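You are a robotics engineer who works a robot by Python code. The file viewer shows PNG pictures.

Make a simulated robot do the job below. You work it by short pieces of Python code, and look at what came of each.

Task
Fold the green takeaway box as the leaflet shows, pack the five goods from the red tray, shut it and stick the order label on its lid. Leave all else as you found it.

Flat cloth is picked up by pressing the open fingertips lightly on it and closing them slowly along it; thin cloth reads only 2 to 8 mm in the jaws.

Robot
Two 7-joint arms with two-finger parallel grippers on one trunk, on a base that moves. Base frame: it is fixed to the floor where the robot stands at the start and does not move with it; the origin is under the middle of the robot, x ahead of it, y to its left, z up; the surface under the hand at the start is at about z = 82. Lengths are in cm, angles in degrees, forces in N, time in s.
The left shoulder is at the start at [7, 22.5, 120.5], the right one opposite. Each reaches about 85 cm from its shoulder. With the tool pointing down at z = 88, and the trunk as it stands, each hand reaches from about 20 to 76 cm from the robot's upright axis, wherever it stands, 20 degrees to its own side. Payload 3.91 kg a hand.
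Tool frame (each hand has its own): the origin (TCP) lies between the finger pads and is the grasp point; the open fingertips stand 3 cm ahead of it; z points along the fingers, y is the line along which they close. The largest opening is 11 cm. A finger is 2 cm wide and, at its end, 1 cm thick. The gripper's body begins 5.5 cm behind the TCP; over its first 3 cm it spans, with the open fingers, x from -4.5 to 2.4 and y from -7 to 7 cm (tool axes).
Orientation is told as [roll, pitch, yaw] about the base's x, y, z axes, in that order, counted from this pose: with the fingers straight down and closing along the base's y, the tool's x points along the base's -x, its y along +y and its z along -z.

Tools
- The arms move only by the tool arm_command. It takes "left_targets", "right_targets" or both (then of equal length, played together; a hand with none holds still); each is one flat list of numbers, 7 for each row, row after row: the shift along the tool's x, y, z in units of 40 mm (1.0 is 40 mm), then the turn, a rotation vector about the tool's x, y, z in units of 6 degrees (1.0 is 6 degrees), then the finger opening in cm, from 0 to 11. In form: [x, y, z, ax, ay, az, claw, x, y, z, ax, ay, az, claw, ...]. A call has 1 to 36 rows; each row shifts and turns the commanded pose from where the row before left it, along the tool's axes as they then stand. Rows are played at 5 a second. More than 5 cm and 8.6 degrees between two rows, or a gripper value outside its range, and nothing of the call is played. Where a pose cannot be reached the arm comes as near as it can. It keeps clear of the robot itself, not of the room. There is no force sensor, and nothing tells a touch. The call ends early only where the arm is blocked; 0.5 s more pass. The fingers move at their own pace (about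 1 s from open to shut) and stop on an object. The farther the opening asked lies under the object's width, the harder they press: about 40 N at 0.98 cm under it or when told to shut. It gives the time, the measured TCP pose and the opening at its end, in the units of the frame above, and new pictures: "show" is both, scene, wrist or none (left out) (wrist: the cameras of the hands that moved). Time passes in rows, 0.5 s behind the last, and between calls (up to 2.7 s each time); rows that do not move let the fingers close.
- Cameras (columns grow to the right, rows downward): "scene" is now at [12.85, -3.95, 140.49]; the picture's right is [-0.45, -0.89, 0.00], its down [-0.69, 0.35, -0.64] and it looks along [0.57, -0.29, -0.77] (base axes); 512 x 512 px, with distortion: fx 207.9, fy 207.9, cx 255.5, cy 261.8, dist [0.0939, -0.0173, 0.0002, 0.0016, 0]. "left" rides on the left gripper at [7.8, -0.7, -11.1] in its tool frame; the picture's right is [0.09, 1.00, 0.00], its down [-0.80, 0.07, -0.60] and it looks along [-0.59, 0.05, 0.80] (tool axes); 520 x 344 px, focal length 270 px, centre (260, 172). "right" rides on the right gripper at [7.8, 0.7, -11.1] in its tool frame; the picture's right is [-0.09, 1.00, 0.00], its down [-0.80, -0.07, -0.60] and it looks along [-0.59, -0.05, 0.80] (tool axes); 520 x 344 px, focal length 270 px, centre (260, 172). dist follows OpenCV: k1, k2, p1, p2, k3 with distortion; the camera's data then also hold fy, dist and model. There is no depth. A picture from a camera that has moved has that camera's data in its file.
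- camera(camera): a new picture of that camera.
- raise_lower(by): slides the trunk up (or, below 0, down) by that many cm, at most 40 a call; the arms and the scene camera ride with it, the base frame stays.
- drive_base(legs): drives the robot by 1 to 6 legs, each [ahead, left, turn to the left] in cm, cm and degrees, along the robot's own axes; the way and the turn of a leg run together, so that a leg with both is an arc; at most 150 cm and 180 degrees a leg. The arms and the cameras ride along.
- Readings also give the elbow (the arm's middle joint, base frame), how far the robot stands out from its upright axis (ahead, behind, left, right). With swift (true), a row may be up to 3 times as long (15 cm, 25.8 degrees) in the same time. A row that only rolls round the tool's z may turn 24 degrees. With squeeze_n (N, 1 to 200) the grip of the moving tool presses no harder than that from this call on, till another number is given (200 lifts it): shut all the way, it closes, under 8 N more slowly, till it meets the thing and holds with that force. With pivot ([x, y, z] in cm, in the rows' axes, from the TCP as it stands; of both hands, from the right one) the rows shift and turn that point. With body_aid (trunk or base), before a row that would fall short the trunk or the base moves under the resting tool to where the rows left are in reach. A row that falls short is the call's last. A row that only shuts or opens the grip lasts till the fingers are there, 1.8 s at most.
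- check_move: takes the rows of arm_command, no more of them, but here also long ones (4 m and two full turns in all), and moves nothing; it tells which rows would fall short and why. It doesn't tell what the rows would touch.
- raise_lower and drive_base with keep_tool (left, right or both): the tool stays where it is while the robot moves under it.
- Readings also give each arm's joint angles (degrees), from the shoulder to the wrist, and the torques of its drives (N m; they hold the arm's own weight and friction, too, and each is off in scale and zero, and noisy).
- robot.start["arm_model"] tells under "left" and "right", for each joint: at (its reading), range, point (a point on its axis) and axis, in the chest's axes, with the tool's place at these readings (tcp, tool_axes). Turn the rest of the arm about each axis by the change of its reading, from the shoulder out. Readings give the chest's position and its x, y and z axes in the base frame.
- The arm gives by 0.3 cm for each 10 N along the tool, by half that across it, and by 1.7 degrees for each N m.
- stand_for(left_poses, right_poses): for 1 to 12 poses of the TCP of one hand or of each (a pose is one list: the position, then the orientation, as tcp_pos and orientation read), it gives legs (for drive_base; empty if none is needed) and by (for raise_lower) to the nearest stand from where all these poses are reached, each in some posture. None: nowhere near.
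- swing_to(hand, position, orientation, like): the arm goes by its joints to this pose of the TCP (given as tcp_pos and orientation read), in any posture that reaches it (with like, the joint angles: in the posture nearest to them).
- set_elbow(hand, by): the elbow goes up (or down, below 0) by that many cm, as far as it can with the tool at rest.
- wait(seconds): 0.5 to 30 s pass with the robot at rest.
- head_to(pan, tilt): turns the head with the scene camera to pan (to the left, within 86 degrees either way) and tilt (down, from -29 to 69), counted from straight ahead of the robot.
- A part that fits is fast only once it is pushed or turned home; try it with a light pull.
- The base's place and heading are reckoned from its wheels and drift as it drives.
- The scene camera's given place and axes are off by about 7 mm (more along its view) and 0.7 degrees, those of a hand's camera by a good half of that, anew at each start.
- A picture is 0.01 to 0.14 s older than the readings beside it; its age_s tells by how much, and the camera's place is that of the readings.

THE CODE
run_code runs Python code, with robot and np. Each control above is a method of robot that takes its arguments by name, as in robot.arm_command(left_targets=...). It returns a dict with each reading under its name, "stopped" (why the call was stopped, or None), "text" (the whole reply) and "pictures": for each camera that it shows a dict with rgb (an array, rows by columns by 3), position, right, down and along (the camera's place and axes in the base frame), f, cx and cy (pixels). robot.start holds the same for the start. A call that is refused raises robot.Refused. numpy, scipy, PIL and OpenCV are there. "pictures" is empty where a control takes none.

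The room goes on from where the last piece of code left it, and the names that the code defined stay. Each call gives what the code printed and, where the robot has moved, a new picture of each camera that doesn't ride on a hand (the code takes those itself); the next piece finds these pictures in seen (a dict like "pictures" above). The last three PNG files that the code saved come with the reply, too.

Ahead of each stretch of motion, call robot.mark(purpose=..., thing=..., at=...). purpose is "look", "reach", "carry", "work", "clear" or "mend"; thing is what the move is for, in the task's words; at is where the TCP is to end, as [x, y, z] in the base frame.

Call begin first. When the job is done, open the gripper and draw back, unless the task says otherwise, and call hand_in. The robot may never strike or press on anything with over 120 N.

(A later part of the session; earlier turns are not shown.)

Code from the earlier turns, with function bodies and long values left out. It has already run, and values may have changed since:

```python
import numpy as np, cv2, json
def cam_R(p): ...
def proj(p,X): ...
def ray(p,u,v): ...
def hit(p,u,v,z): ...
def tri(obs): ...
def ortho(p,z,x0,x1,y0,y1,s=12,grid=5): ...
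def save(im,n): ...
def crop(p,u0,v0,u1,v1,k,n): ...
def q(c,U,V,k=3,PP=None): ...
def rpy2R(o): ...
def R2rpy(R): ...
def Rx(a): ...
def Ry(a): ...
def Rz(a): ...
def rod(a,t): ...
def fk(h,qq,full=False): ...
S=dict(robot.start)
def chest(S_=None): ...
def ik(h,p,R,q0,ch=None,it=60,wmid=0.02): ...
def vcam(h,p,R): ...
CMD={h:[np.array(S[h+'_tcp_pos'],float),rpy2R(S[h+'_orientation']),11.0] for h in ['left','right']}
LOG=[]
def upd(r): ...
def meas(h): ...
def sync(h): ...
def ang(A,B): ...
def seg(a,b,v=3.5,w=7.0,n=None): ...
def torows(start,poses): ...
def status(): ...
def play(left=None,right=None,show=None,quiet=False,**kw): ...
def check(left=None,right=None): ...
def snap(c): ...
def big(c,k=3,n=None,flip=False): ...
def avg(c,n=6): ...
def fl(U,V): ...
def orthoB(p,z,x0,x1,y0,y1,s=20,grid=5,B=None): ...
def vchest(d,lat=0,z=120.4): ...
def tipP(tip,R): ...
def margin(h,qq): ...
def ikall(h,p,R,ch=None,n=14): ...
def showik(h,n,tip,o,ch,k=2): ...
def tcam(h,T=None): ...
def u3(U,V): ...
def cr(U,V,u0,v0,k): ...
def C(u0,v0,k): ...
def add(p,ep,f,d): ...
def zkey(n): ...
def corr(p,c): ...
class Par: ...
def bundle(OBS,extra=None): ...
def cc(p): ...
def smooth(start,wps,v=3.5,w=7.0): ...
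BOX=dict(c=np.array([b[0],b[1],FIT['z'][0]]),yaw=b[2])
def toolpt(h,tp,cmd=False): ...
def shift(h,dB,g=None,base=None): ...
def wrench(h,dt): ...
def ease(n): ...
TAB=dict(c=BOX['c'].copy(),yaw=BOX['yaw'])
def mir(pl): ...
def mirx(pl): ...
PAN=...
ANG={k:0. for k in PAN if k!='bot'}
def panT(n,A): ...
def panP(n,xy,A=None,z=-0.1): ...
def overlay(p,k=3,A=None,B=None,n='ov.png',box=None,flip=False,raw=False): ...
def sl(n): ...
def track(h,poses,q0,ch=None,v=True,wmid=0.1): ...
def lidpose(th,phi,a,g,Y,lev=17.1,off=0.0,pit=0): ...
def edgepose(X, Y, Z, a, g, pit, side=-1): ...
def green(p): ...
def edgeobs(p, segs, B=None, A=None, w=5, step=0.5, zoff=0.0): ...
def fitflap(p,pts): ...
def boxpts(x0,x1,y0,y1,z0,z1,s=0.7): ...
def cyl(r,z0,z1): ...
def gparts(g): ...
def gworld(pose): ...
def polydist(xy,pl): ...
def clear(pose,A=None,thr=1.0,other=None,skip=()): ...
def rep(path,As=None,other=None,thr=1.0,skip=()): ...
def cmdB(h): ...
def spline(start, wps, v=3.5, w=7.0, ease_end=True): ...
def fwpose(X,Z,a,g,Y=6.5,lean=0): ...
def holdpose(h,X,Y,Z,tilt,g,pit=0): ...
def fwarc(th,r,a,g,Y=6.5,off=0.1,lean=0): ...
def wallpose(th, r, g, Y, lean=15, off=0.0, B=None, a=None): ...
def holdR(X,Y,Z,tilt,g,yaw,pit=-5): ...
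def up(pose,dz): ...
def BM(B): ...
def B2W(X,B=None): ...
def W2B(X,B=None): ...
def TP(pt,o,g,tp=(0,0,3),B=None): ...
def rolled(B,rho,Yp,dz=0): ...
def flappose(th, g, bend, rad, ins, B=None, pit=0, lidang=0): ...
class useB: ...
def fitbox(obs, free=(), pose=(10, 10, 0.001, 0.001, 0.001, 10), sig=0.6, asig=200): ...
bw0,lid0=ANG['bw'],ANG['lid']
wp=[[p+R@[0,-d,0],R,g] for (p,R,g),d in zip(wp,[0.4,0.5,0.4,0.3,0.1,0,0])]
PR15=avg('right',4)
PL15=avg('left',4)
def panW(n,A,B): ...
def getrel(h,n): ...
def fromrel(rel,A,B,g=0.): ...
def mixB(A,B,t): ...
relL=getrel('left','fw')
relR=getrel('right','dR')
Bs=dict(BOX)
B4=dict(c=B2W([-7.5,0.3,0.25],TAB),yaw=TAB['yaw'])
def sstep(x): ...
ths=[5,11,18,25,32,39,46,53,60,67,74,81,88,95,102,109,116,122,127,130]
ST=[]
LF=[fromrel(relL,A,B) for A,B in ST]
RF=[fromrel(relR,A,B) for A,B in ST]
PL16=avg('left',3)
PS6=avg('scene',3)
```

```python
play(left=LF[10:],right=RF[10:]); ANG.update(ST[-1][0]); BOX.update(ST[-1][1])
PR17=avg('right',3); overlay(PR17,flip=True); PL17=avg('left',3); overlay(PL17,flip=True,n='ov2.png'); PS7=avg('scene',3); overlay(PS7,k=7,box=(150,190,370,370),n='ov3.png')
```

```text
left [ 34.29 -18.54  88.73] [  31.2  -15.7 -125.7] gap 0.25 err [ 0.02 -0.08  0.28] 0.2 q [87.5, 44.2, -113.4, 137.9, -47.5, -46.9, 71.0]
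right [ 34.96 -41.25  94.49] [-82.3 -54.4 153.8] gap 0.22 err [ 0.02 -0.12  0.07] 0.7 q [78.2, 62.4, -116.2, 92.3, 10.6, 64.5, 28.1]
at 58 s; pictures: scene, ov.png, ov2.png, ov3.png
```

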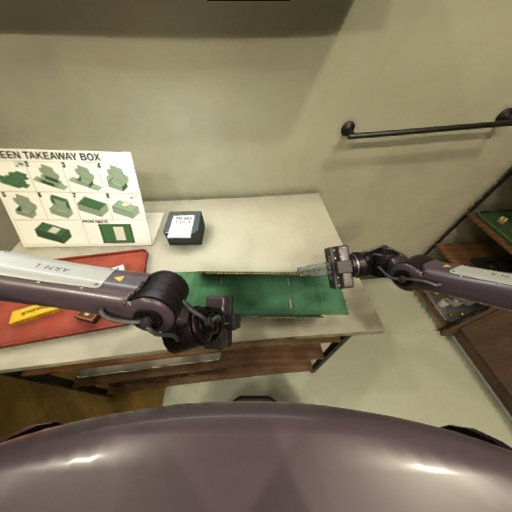

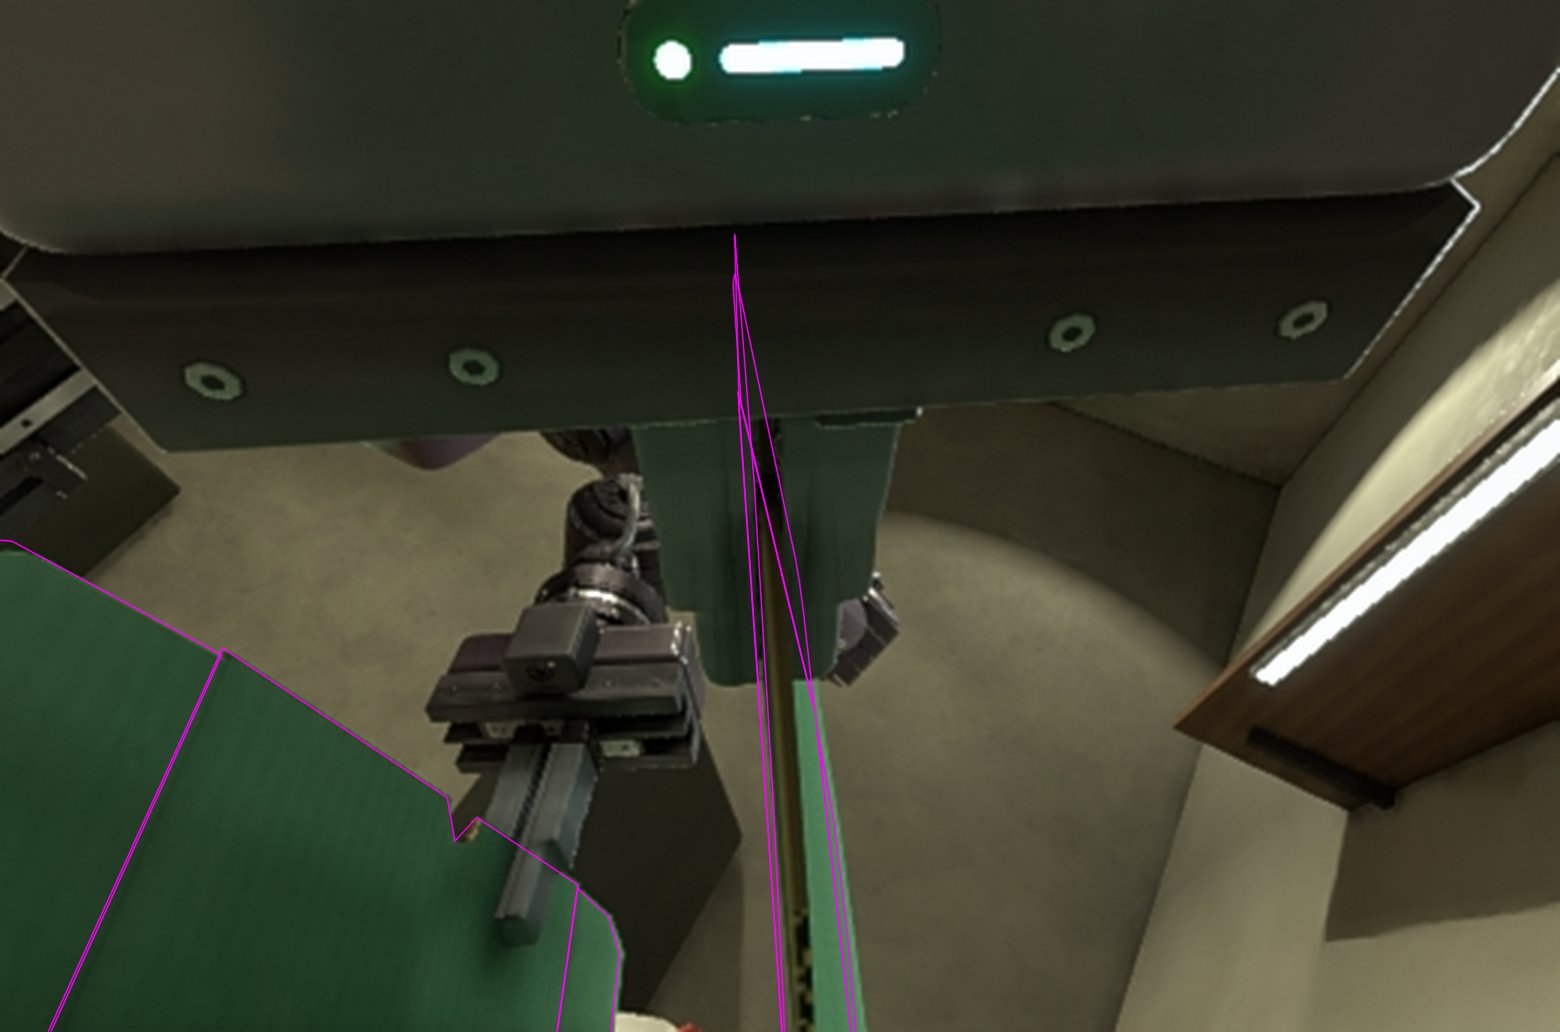

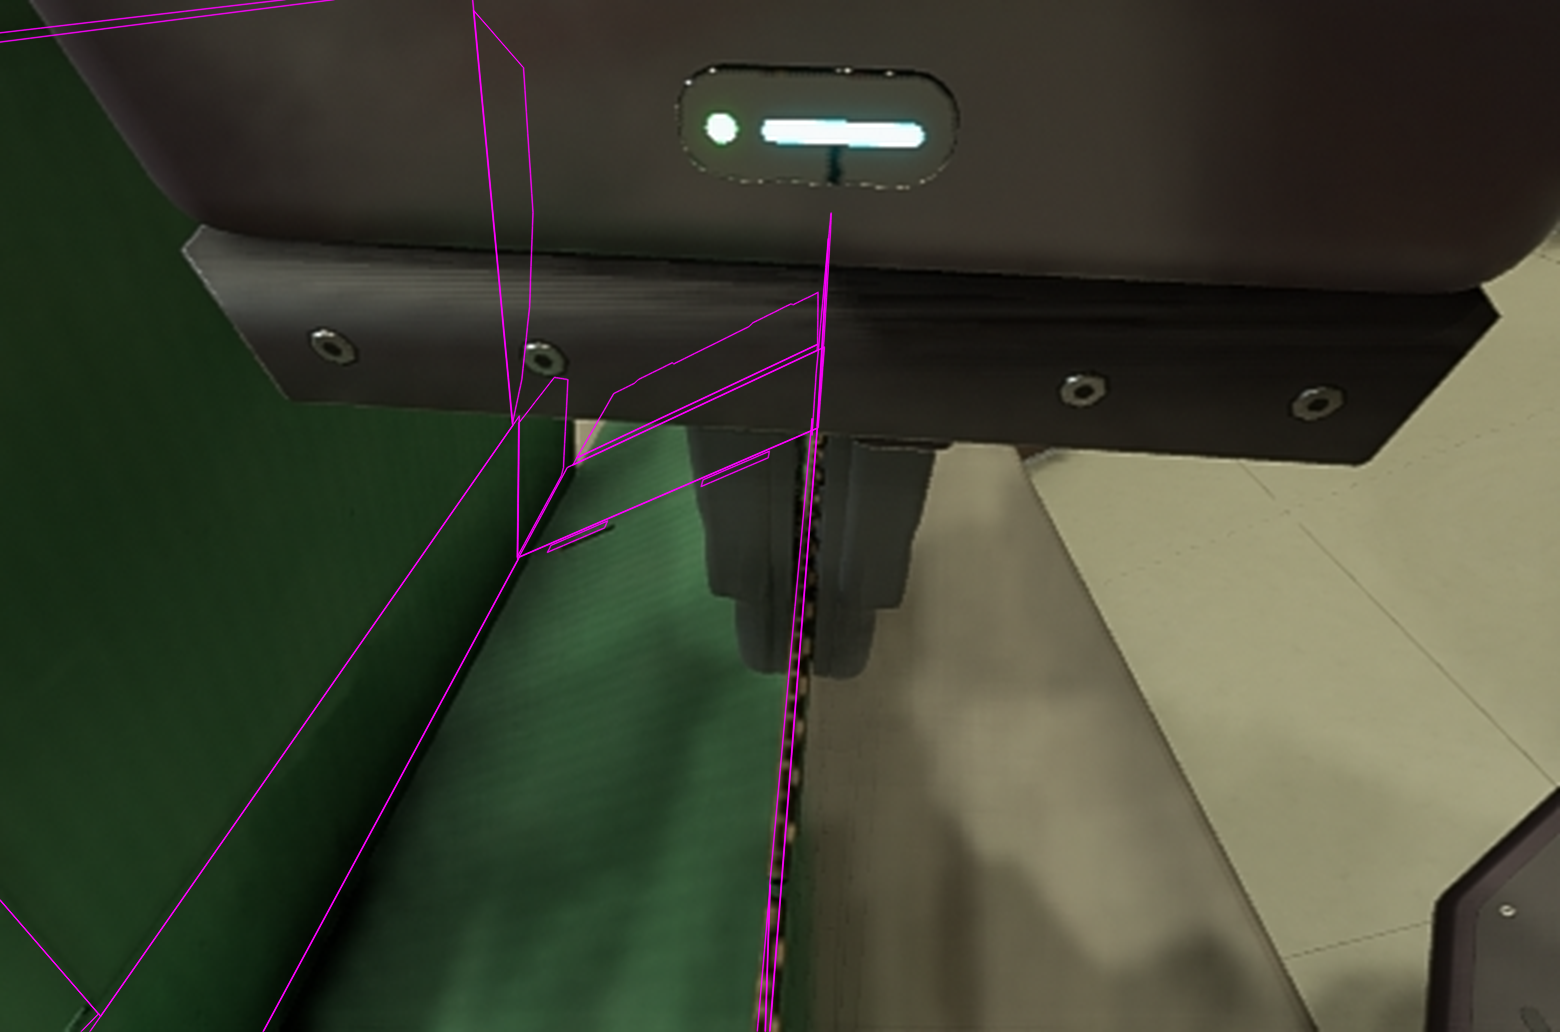

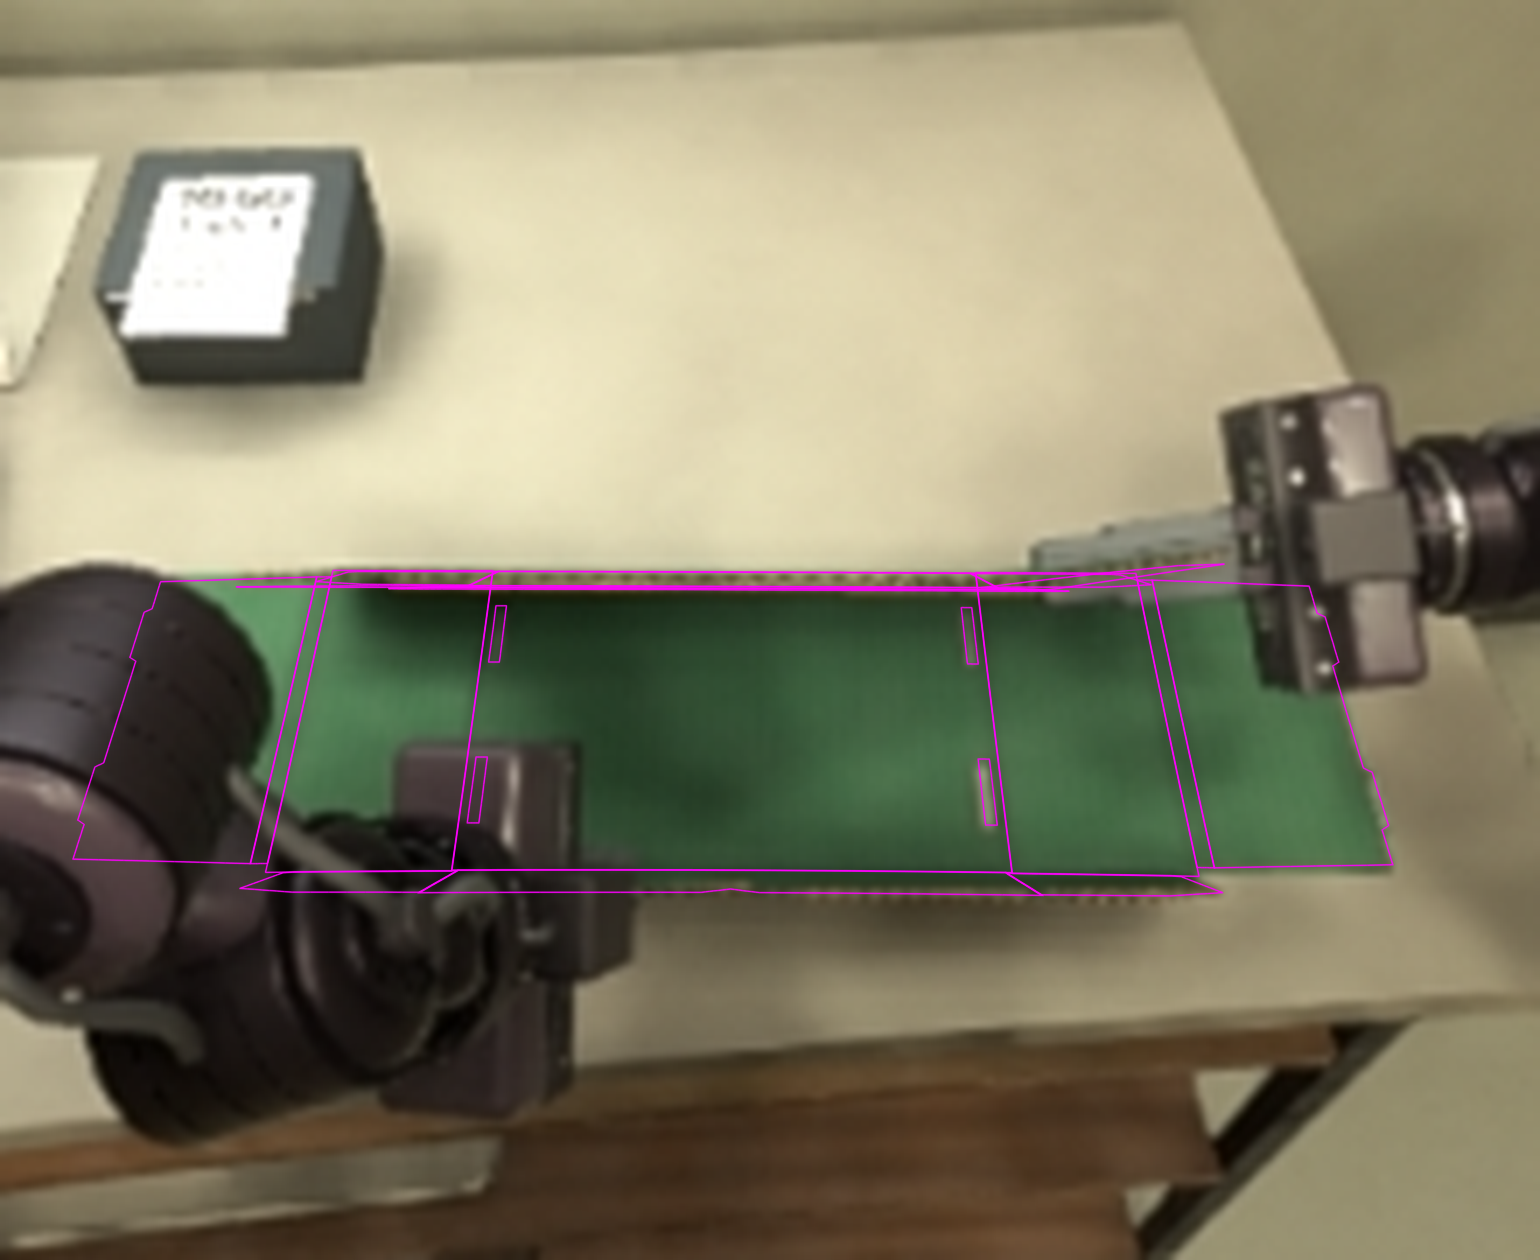

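```python
B5=dict(B4,c=B4['c']+[0,0,0.05],roll=0,pitch=0)
ST=[(dict(bw=th,lid=np.interp(th,[90,130],[0,-5]),dR=np.interp(th,[90,130],[0,-8]),fw=np.interp(th,[90,130],[88,60])),B5) for th in [125,118,111,104,97,92,88,88]]
LF=[fromrel(relL,A,B) for A,B in ST]; RF=[fromrel(relR,A,B) for A,B in ST]
RF[-3][2]=1.5; RF[-2][2]=4; RF[-1][2]=6.5
robot.mark(purpose='work',thing='green takeaway box',at=RF[-1][0].tolist())
play(left=LF,right=RF); ANG.update(ST[-1][0]); BOX.update(B5); BOX['c'][2]=TAB['c'][2]
PR18=avg('right',3); overlay(PR18,flip=True); PL18=avg('left',3); overlay(PL18,flip=True,n='ov2.png'); PS8=avg('scene',3); overlay(PS8,k=7,box=(150,160,370,350),n='ov3.png')
```

```text
left [ 37.22 -20.09  89.63] [   2.   -18.2 -117.1] gap 0.25 err [ 0.   -0.19  0.06] 0.3 q [91.3, 41.3, -103.4, 120.3, -60.5, -3.4, 76.2]
right [ 43.05 -45.13  97.26] [ 97.4 -87.7 -33.5] gap 6.51 err [-0.04  0.04  0.02] 0.4 q [65.0, 54.6, -92.1, 77.7, 3.7, 66.9, 68.7]
at 61 s; pictures: scene, ov.png, ov2.png, ov3.png
```

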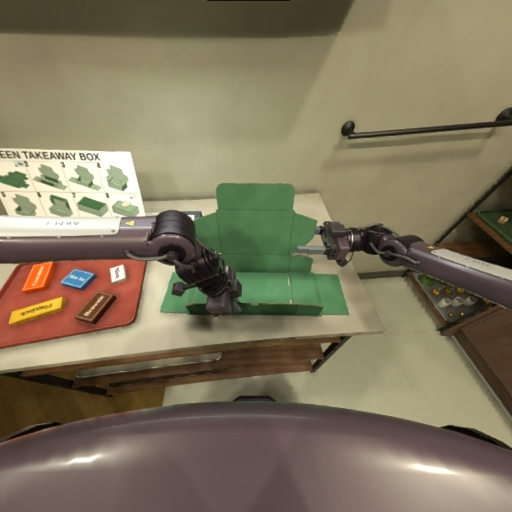

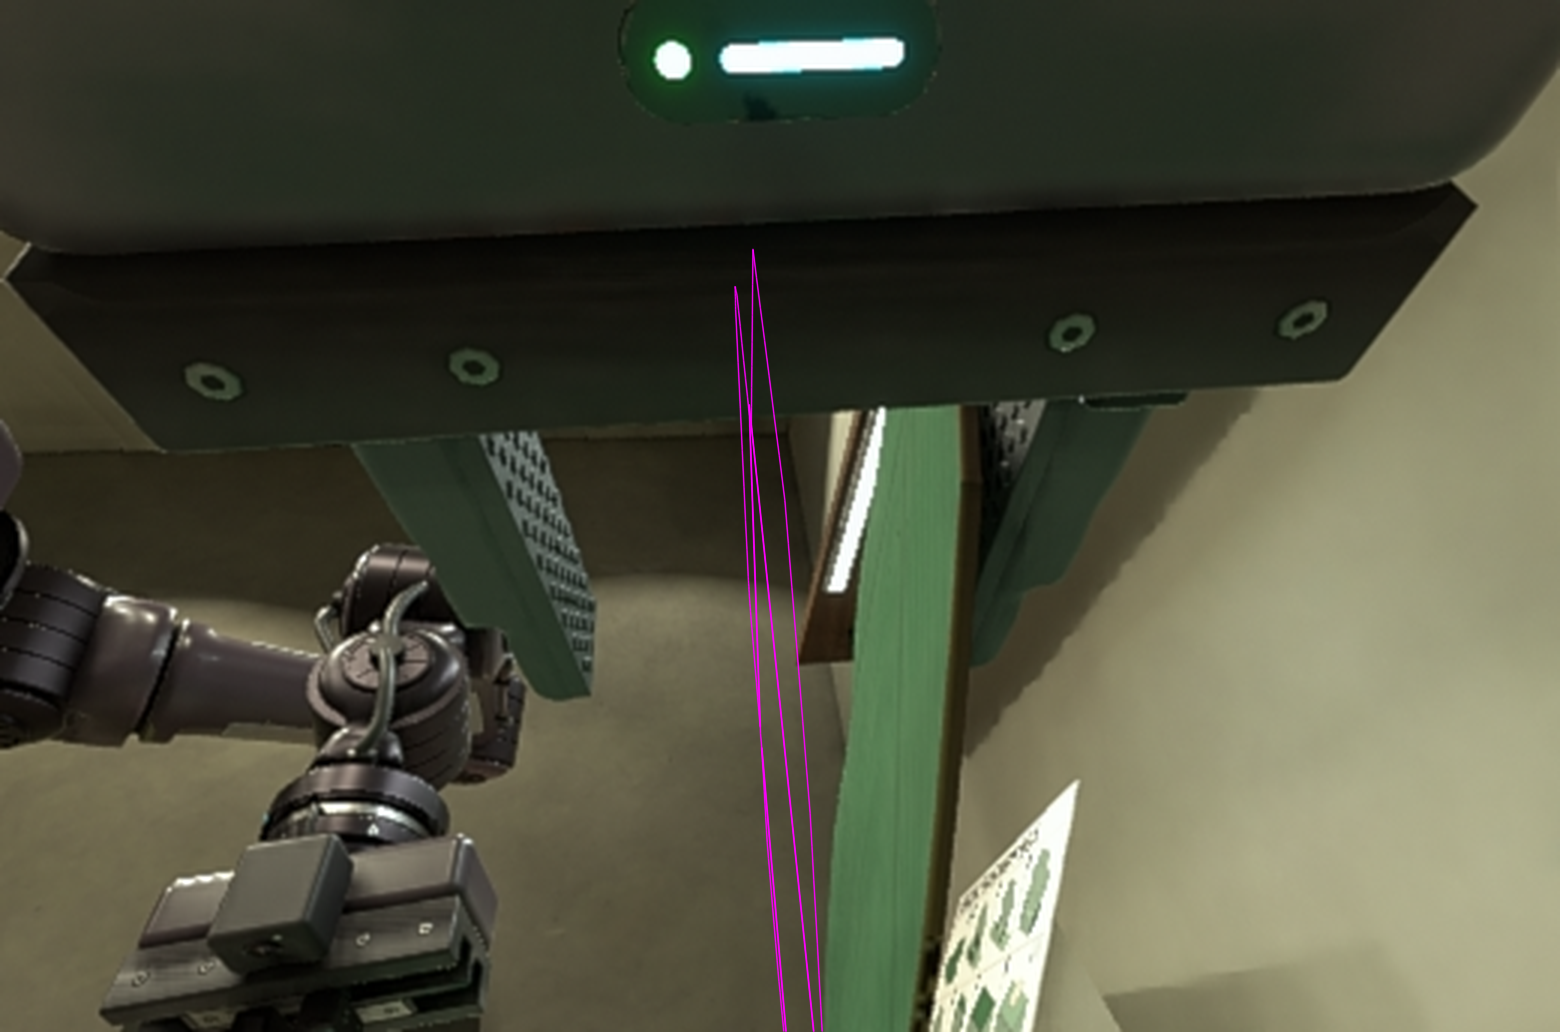

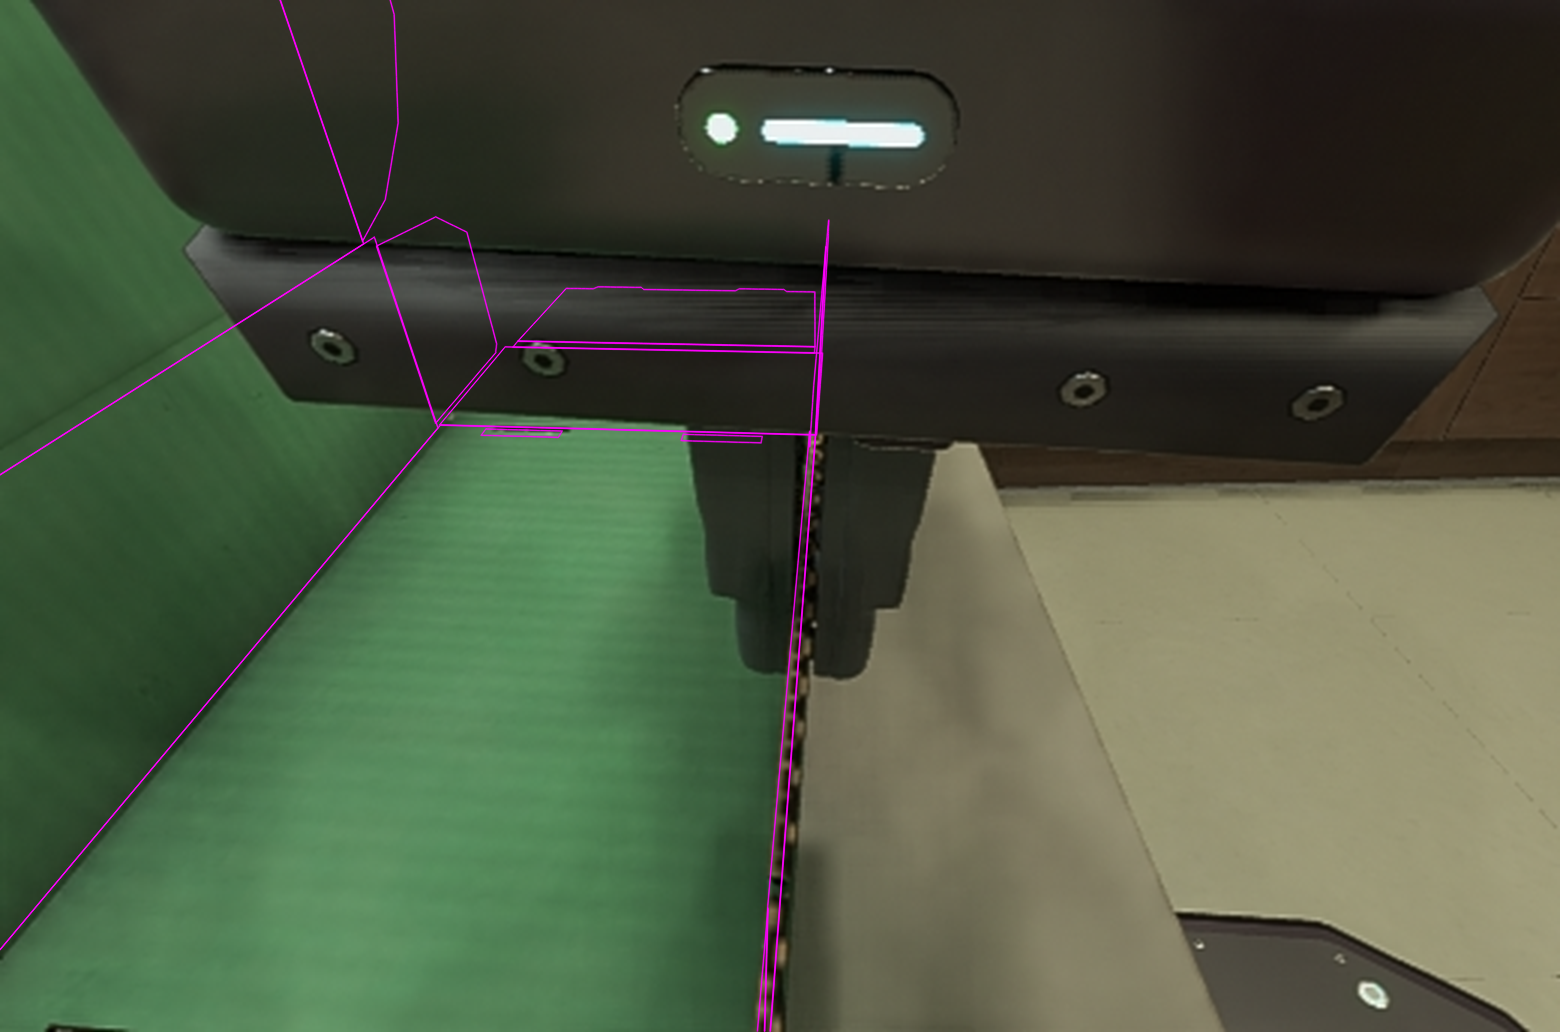

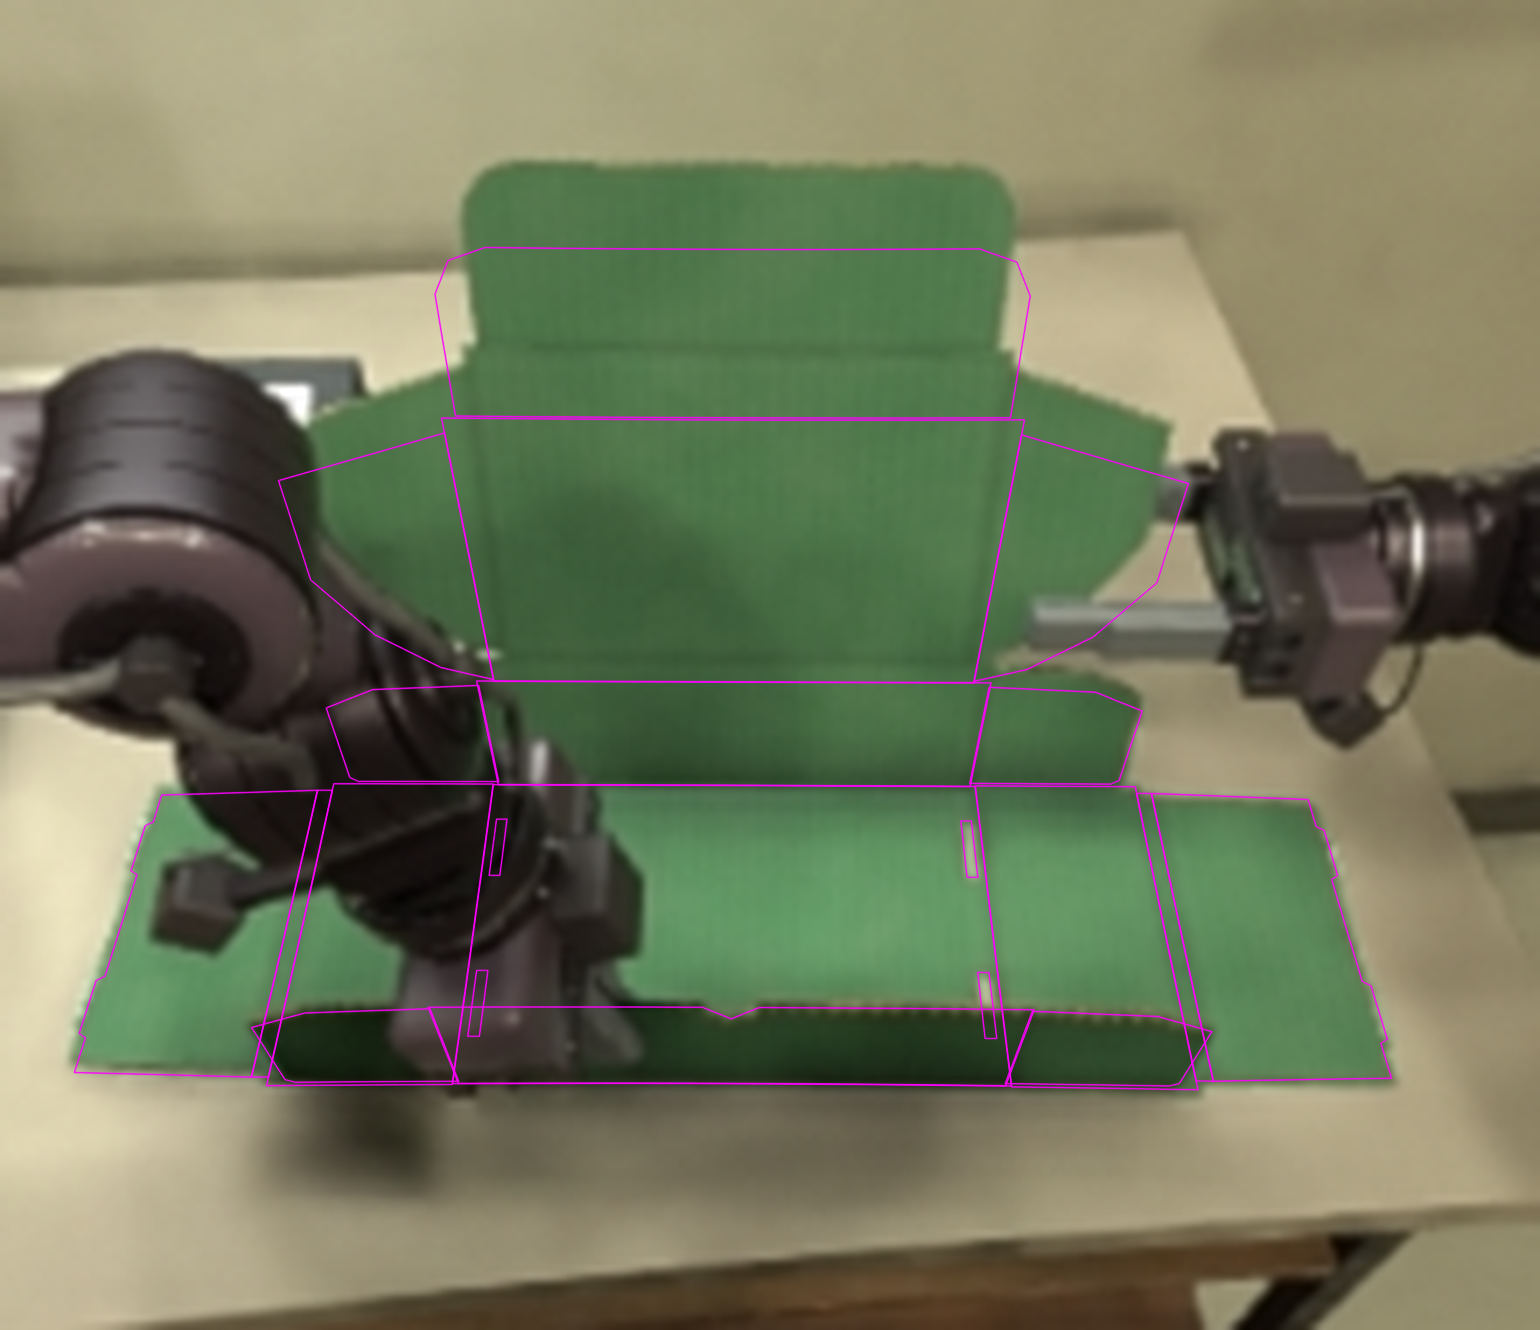

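```python
tg=[CMD['right'][0],CMD['right'][1],11.]
robot.mark(purpose='clear',thing='green takeaway box',at=tg[0].tolist())
play(right=[tg]); ANG['bw']=76
PR19=avg('right',3); overlay(PR19,flip=True); PS9=avg('scene',3); overlay(PS9,k=7,box=(150,160,370,350),n='ov3.png')
```

```text
left [ 37.24 -20.08  89.63] [   2.   -18.1 -117.1] gap 0.25 err [ 0.02 -0.18  0.06] 0.3 q [91.3, 41.3, -103.4, 120.3, -60.4, -3.4, 76.2]
right [ 43.08 -45.12  97.21] [ 90.5 -88.  -26.8] gap 11.0 err [-0.01  0.05 -0.03] 0.1 q [65.3, 54.6, -92.4, 77.7, 3.5, 66.8, 68.4]
at 62 s; pictures: scene, ov.png, ov3.png
```

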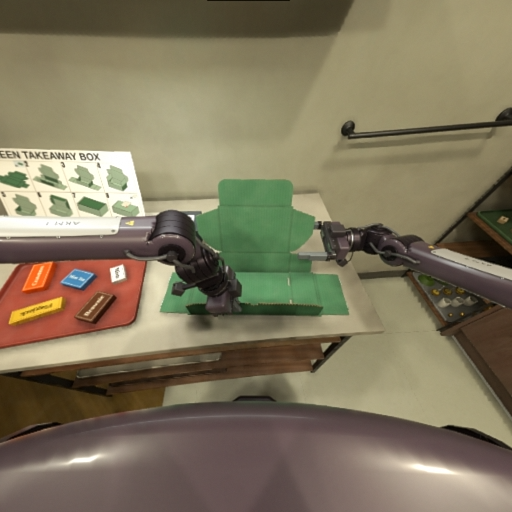

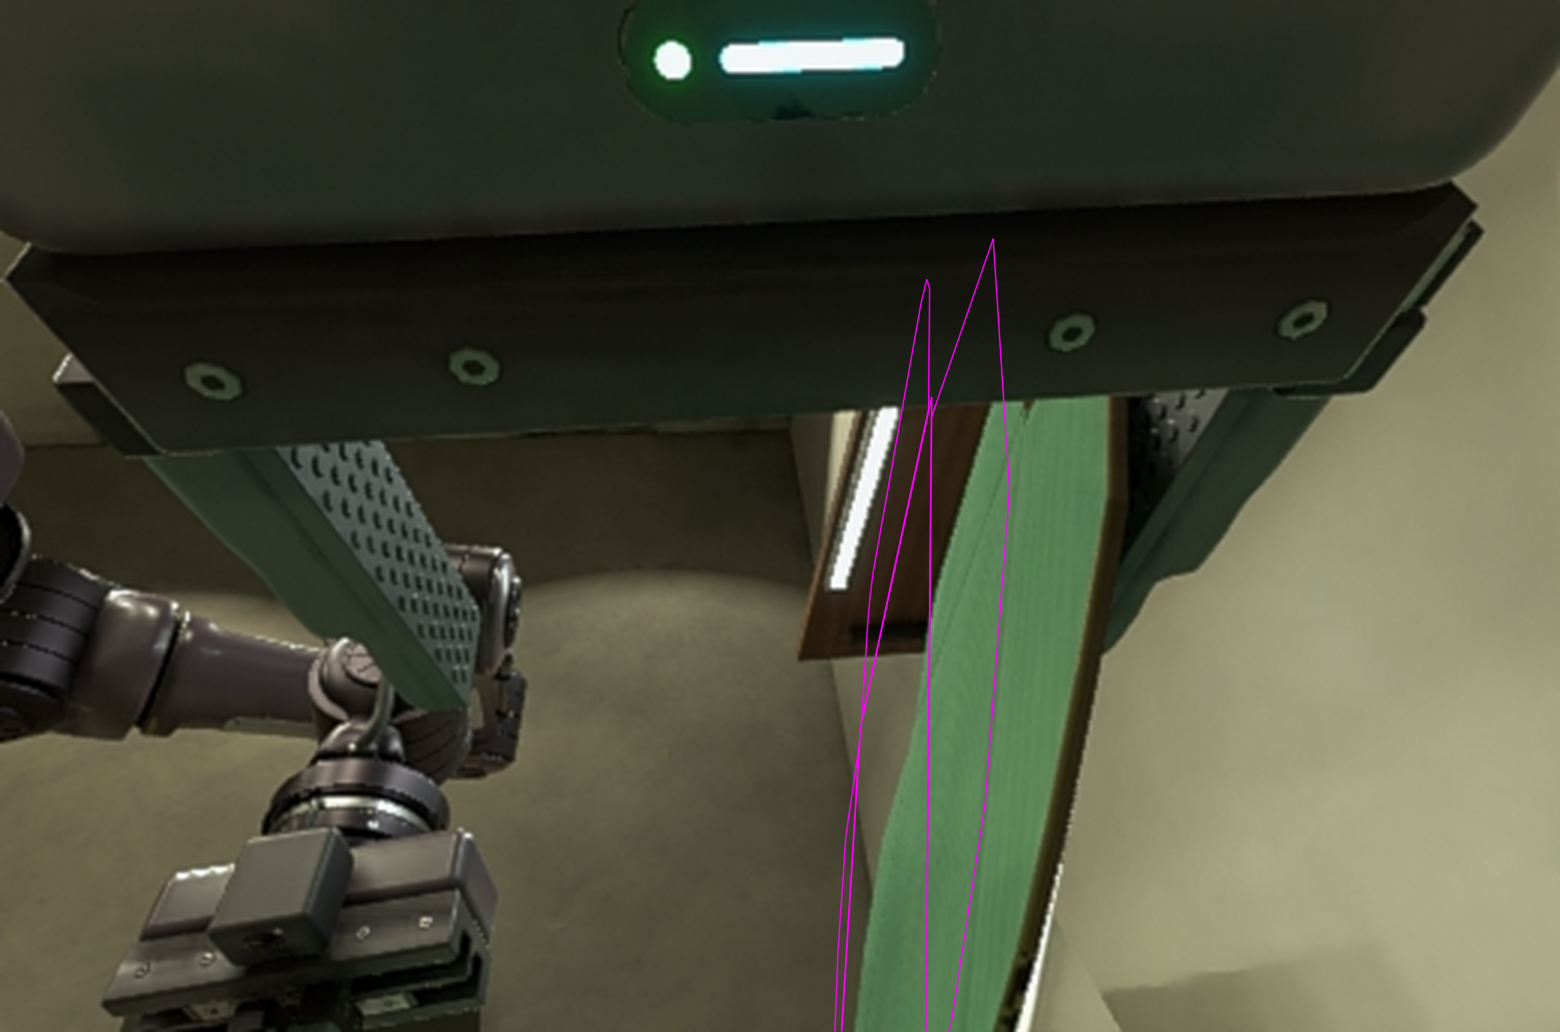

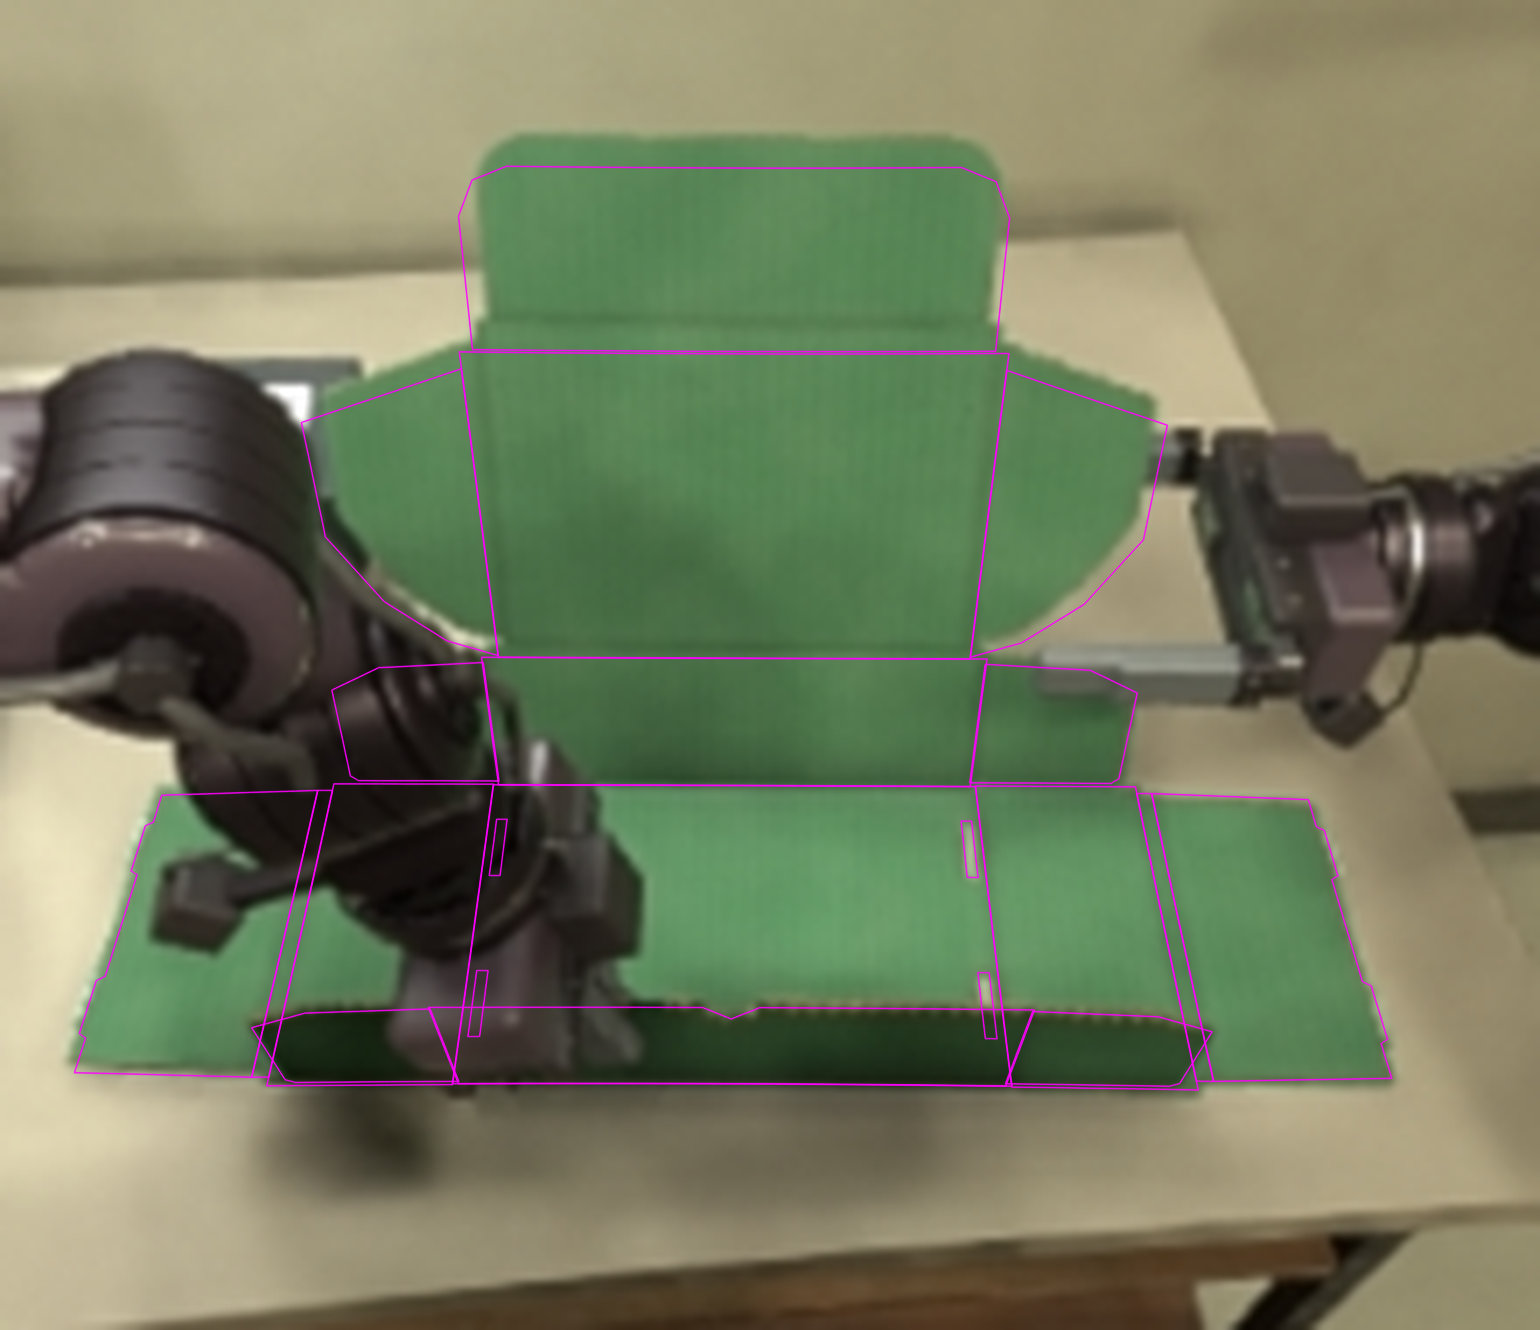

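```python
sc=C(150,160,7)
ob=[(PS9,'bot',sl(n),sc(*uv)) for n,uv in {'so BR':(966,819),'si BR':(971,877),'si FR':(985,971),'wo BR':(1309,799),'wo FR':(1393,1078),'wo FL':(72,1068),'wo BL':(160,795)}.items()]
ob+=[(PS9,'lid',(30.15,10.78),sc(476,319)),(PS9,'lid',(30.15,-10.78),sc(1001,322)),(PS9,'dR',(27.05,-17.5),sc(1158,401)),(PS9,'bw',(15.4,0),sc(735,645)),(PS9,'eBR',(13.48,-18.65),sc(1131,686)),(PS9,'tuck',(37.2,0),sc(740,135)),(PR19,'dR',(21.7,-17.5),fl(1116,500)),(PR19,'lid',(29.45,-10.78),fl(1028,408))]
fitbox(ob,free=['bw','lid','dR','tuck'])
overlay(PR19,flip=True); overlay(PR19,k=8,box=(90,60,230,230),n='z.png',flip=True,raw=True)
print(clear([*meas('right'),11.],thr=1.5))
for l in LOG[-8:]: print(l['clock'],l['left_joint torques'],l['right_joint torques'])
```

```text
shift [ 0.11 -0.01  0.    0.   -0.   -0.34] {'bw': (69.6, 2.3), 'lid': (0.5, 3.5), 'dR': (1.9, 1.4), 'tuck': (-11.2, 112.5)} res [0.1 0.3 0.3 0.1 0.2 0.6 1.  1.3 1.2 0.7 0.1 0.6 0.7 0.5 6. ]
['f-/lid 0.6', 'f-/dR 0.1']
43.5 [4.36, 1.81, 5.76, 8.68, 1.46, 1.02, -0.01] [12.66, -1.15, 4.56, -0.52, 1.05, -0.22, -0.01]
48.3 [17.14, -1.18, 8.34, -0.96, -0.56, 0.83, -0.04] [19.98, 3.98, 8.48, 0.42, 1.24, 0.37, 0.02]
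51.0 [12.77, -1.75, 9.78, -0.49, 0.91, 0.36, 0.04] [20.35, 3.28, 8.29, -0.07, 1.26, 0.44, -0.01]
53.4 [12.76, -1.97, 9.3, 0.0, 0.82, 0.46, -0.13] [21.8, 3.55, 8.03, 0.94, 1.41, 0.42, 0.06]
55.9 [14.46, -1.37, 11.64, -0.78, 2.24, -0.34, -0.09] [18.13, 1.4, 8.15, 3.41, 1.29, 0.75, 0.02]
58.4 [10.32, -0.91, 7.58, 1.55, 1.48, 0.14, -0.2] [14.03, 0.19, 7.1, 2.71, 0.88, 0.12, 0.15]
60.9 [13.39, -1.0, 8.63, -0.16, 0.42, 0.04, -0.01] [17.9, 3.59, 9.44, 1.61, 1.92, 0.25, -0.05]
61.7 [13.1, -0.93, 8.85, -0.1, 0.4, 0.0, -0.01] [18.07, 3.78, 9.45, 1.77, 1.93, 0.23, -0.04]
at 62 s; pictures: ov.png, z.png
```

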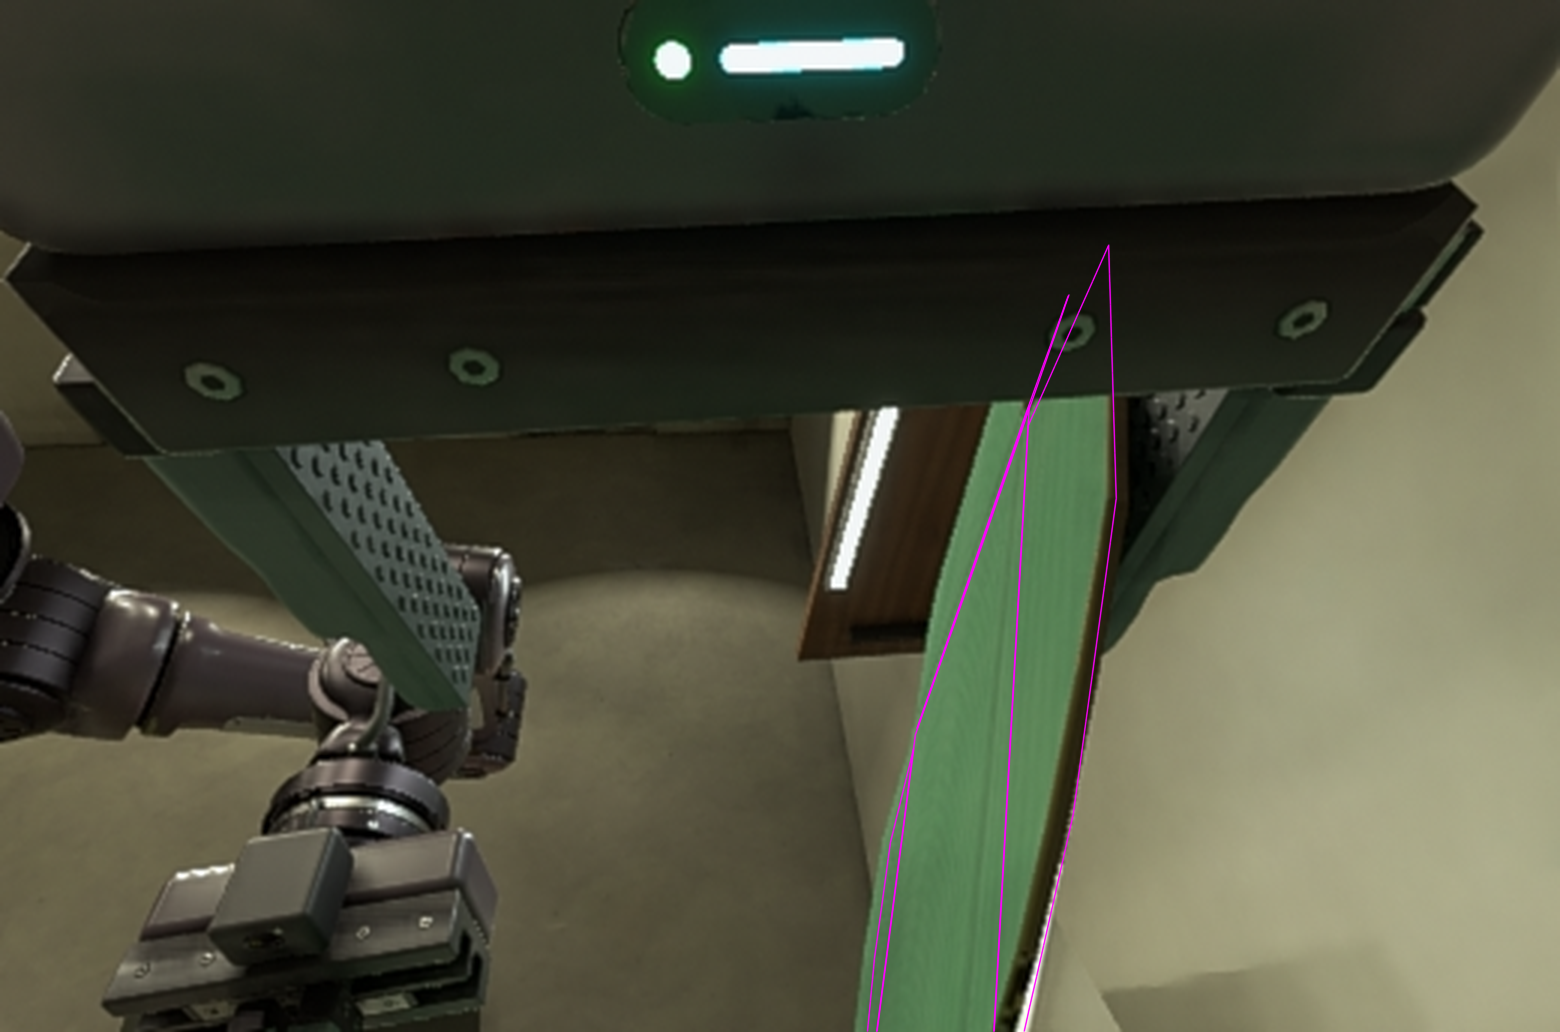

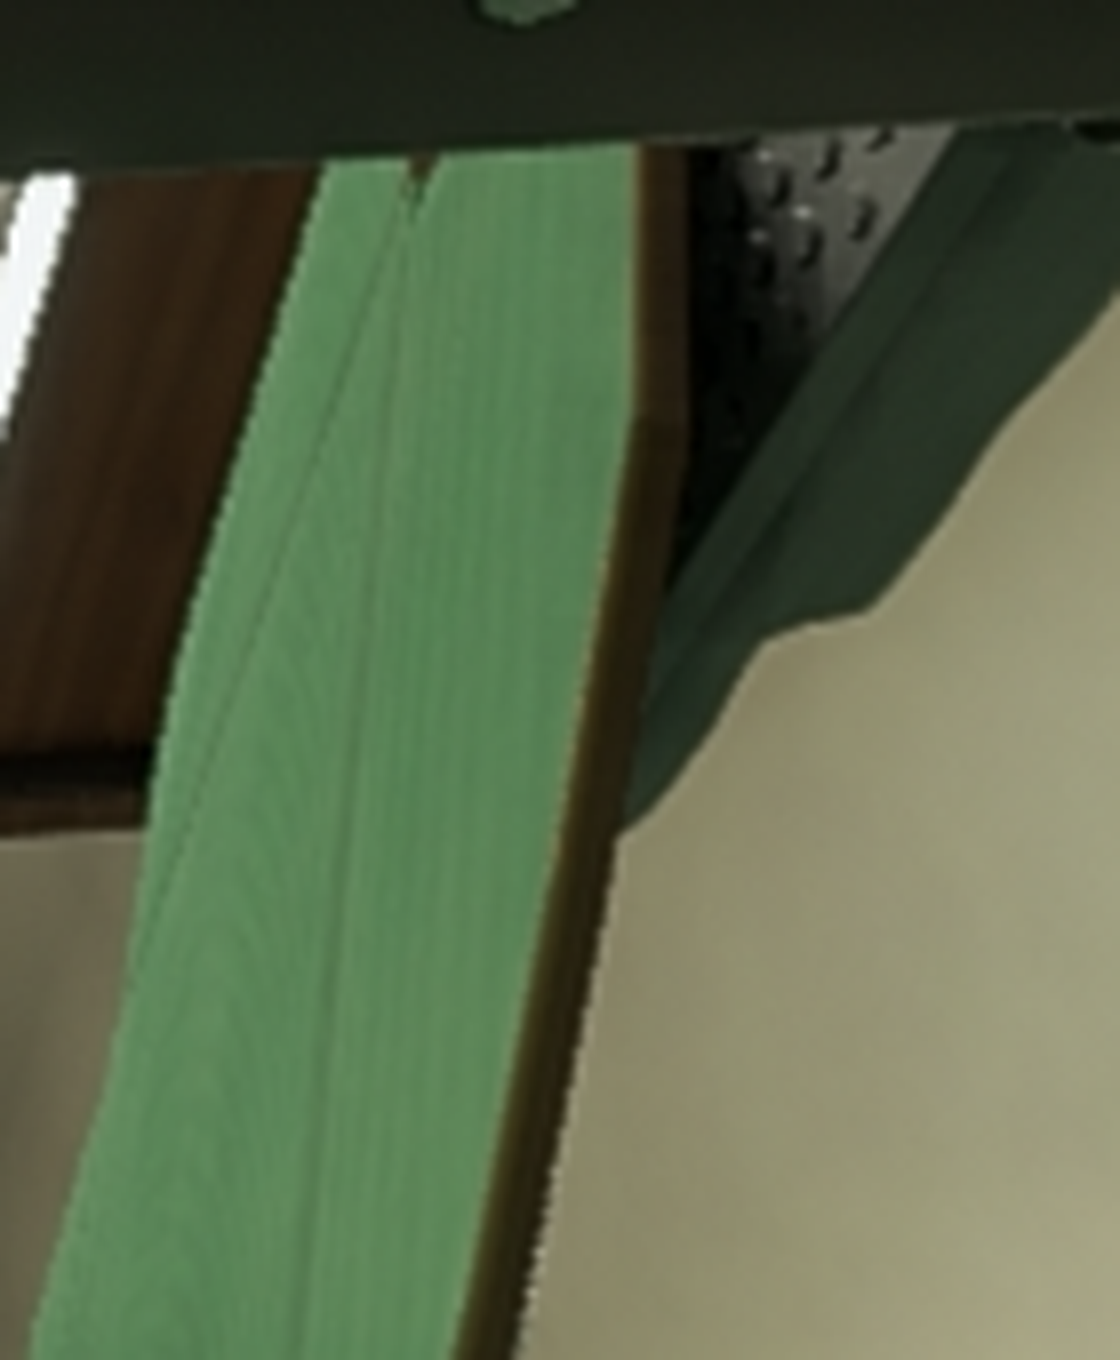

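```python
ANG['tuck']=0; ANG['lid']=0
PAN['tuck']=('lid',(30.25,0),(0,-1),[(30.25,-10.25),(35.7,-10.15),(37.0,-9.5),(37.5,-8.2),(37.5,8.2),(37.0,9.5),(35.7,10.15),(30.25,10.25)])
RF=[fromrel(relR,dict(bw=th,lid=0,dR=0),B5,11.) for th in [82,76,73]]
robot.mark(purpose='clear',thing='green takeaway box',at=RF[-1][0].tolist())
play(right=RF); ANG['bw']=55
PR20=avg('right',3); overlay(PR20,flip=True); PS10=avg('scene',3); overlay(PS10,k=7,box=(150,160,370,350),n='ov3.png')
```

```text
left [ 37.25 -20.06  89.63] [   2.   -18.1 -117.1] gap 0.25 err [ 0.03 -0.16  0.06] 0.3 q [91.3, 41.3, -103.4, 120.4, -60.5, -3.5, 76.2]
right [ 46.4  -46.87  96.28] [ 91.  -72.8 -27.2] gap 11.0 err [-0.11 -0.02 -0.02] 0.4 q [64.3, 46.7, -88.2, 64.9, -3.2, 72.0, 79.4]
at 63 s; pictures: scene, ov.png, ov3.png
```

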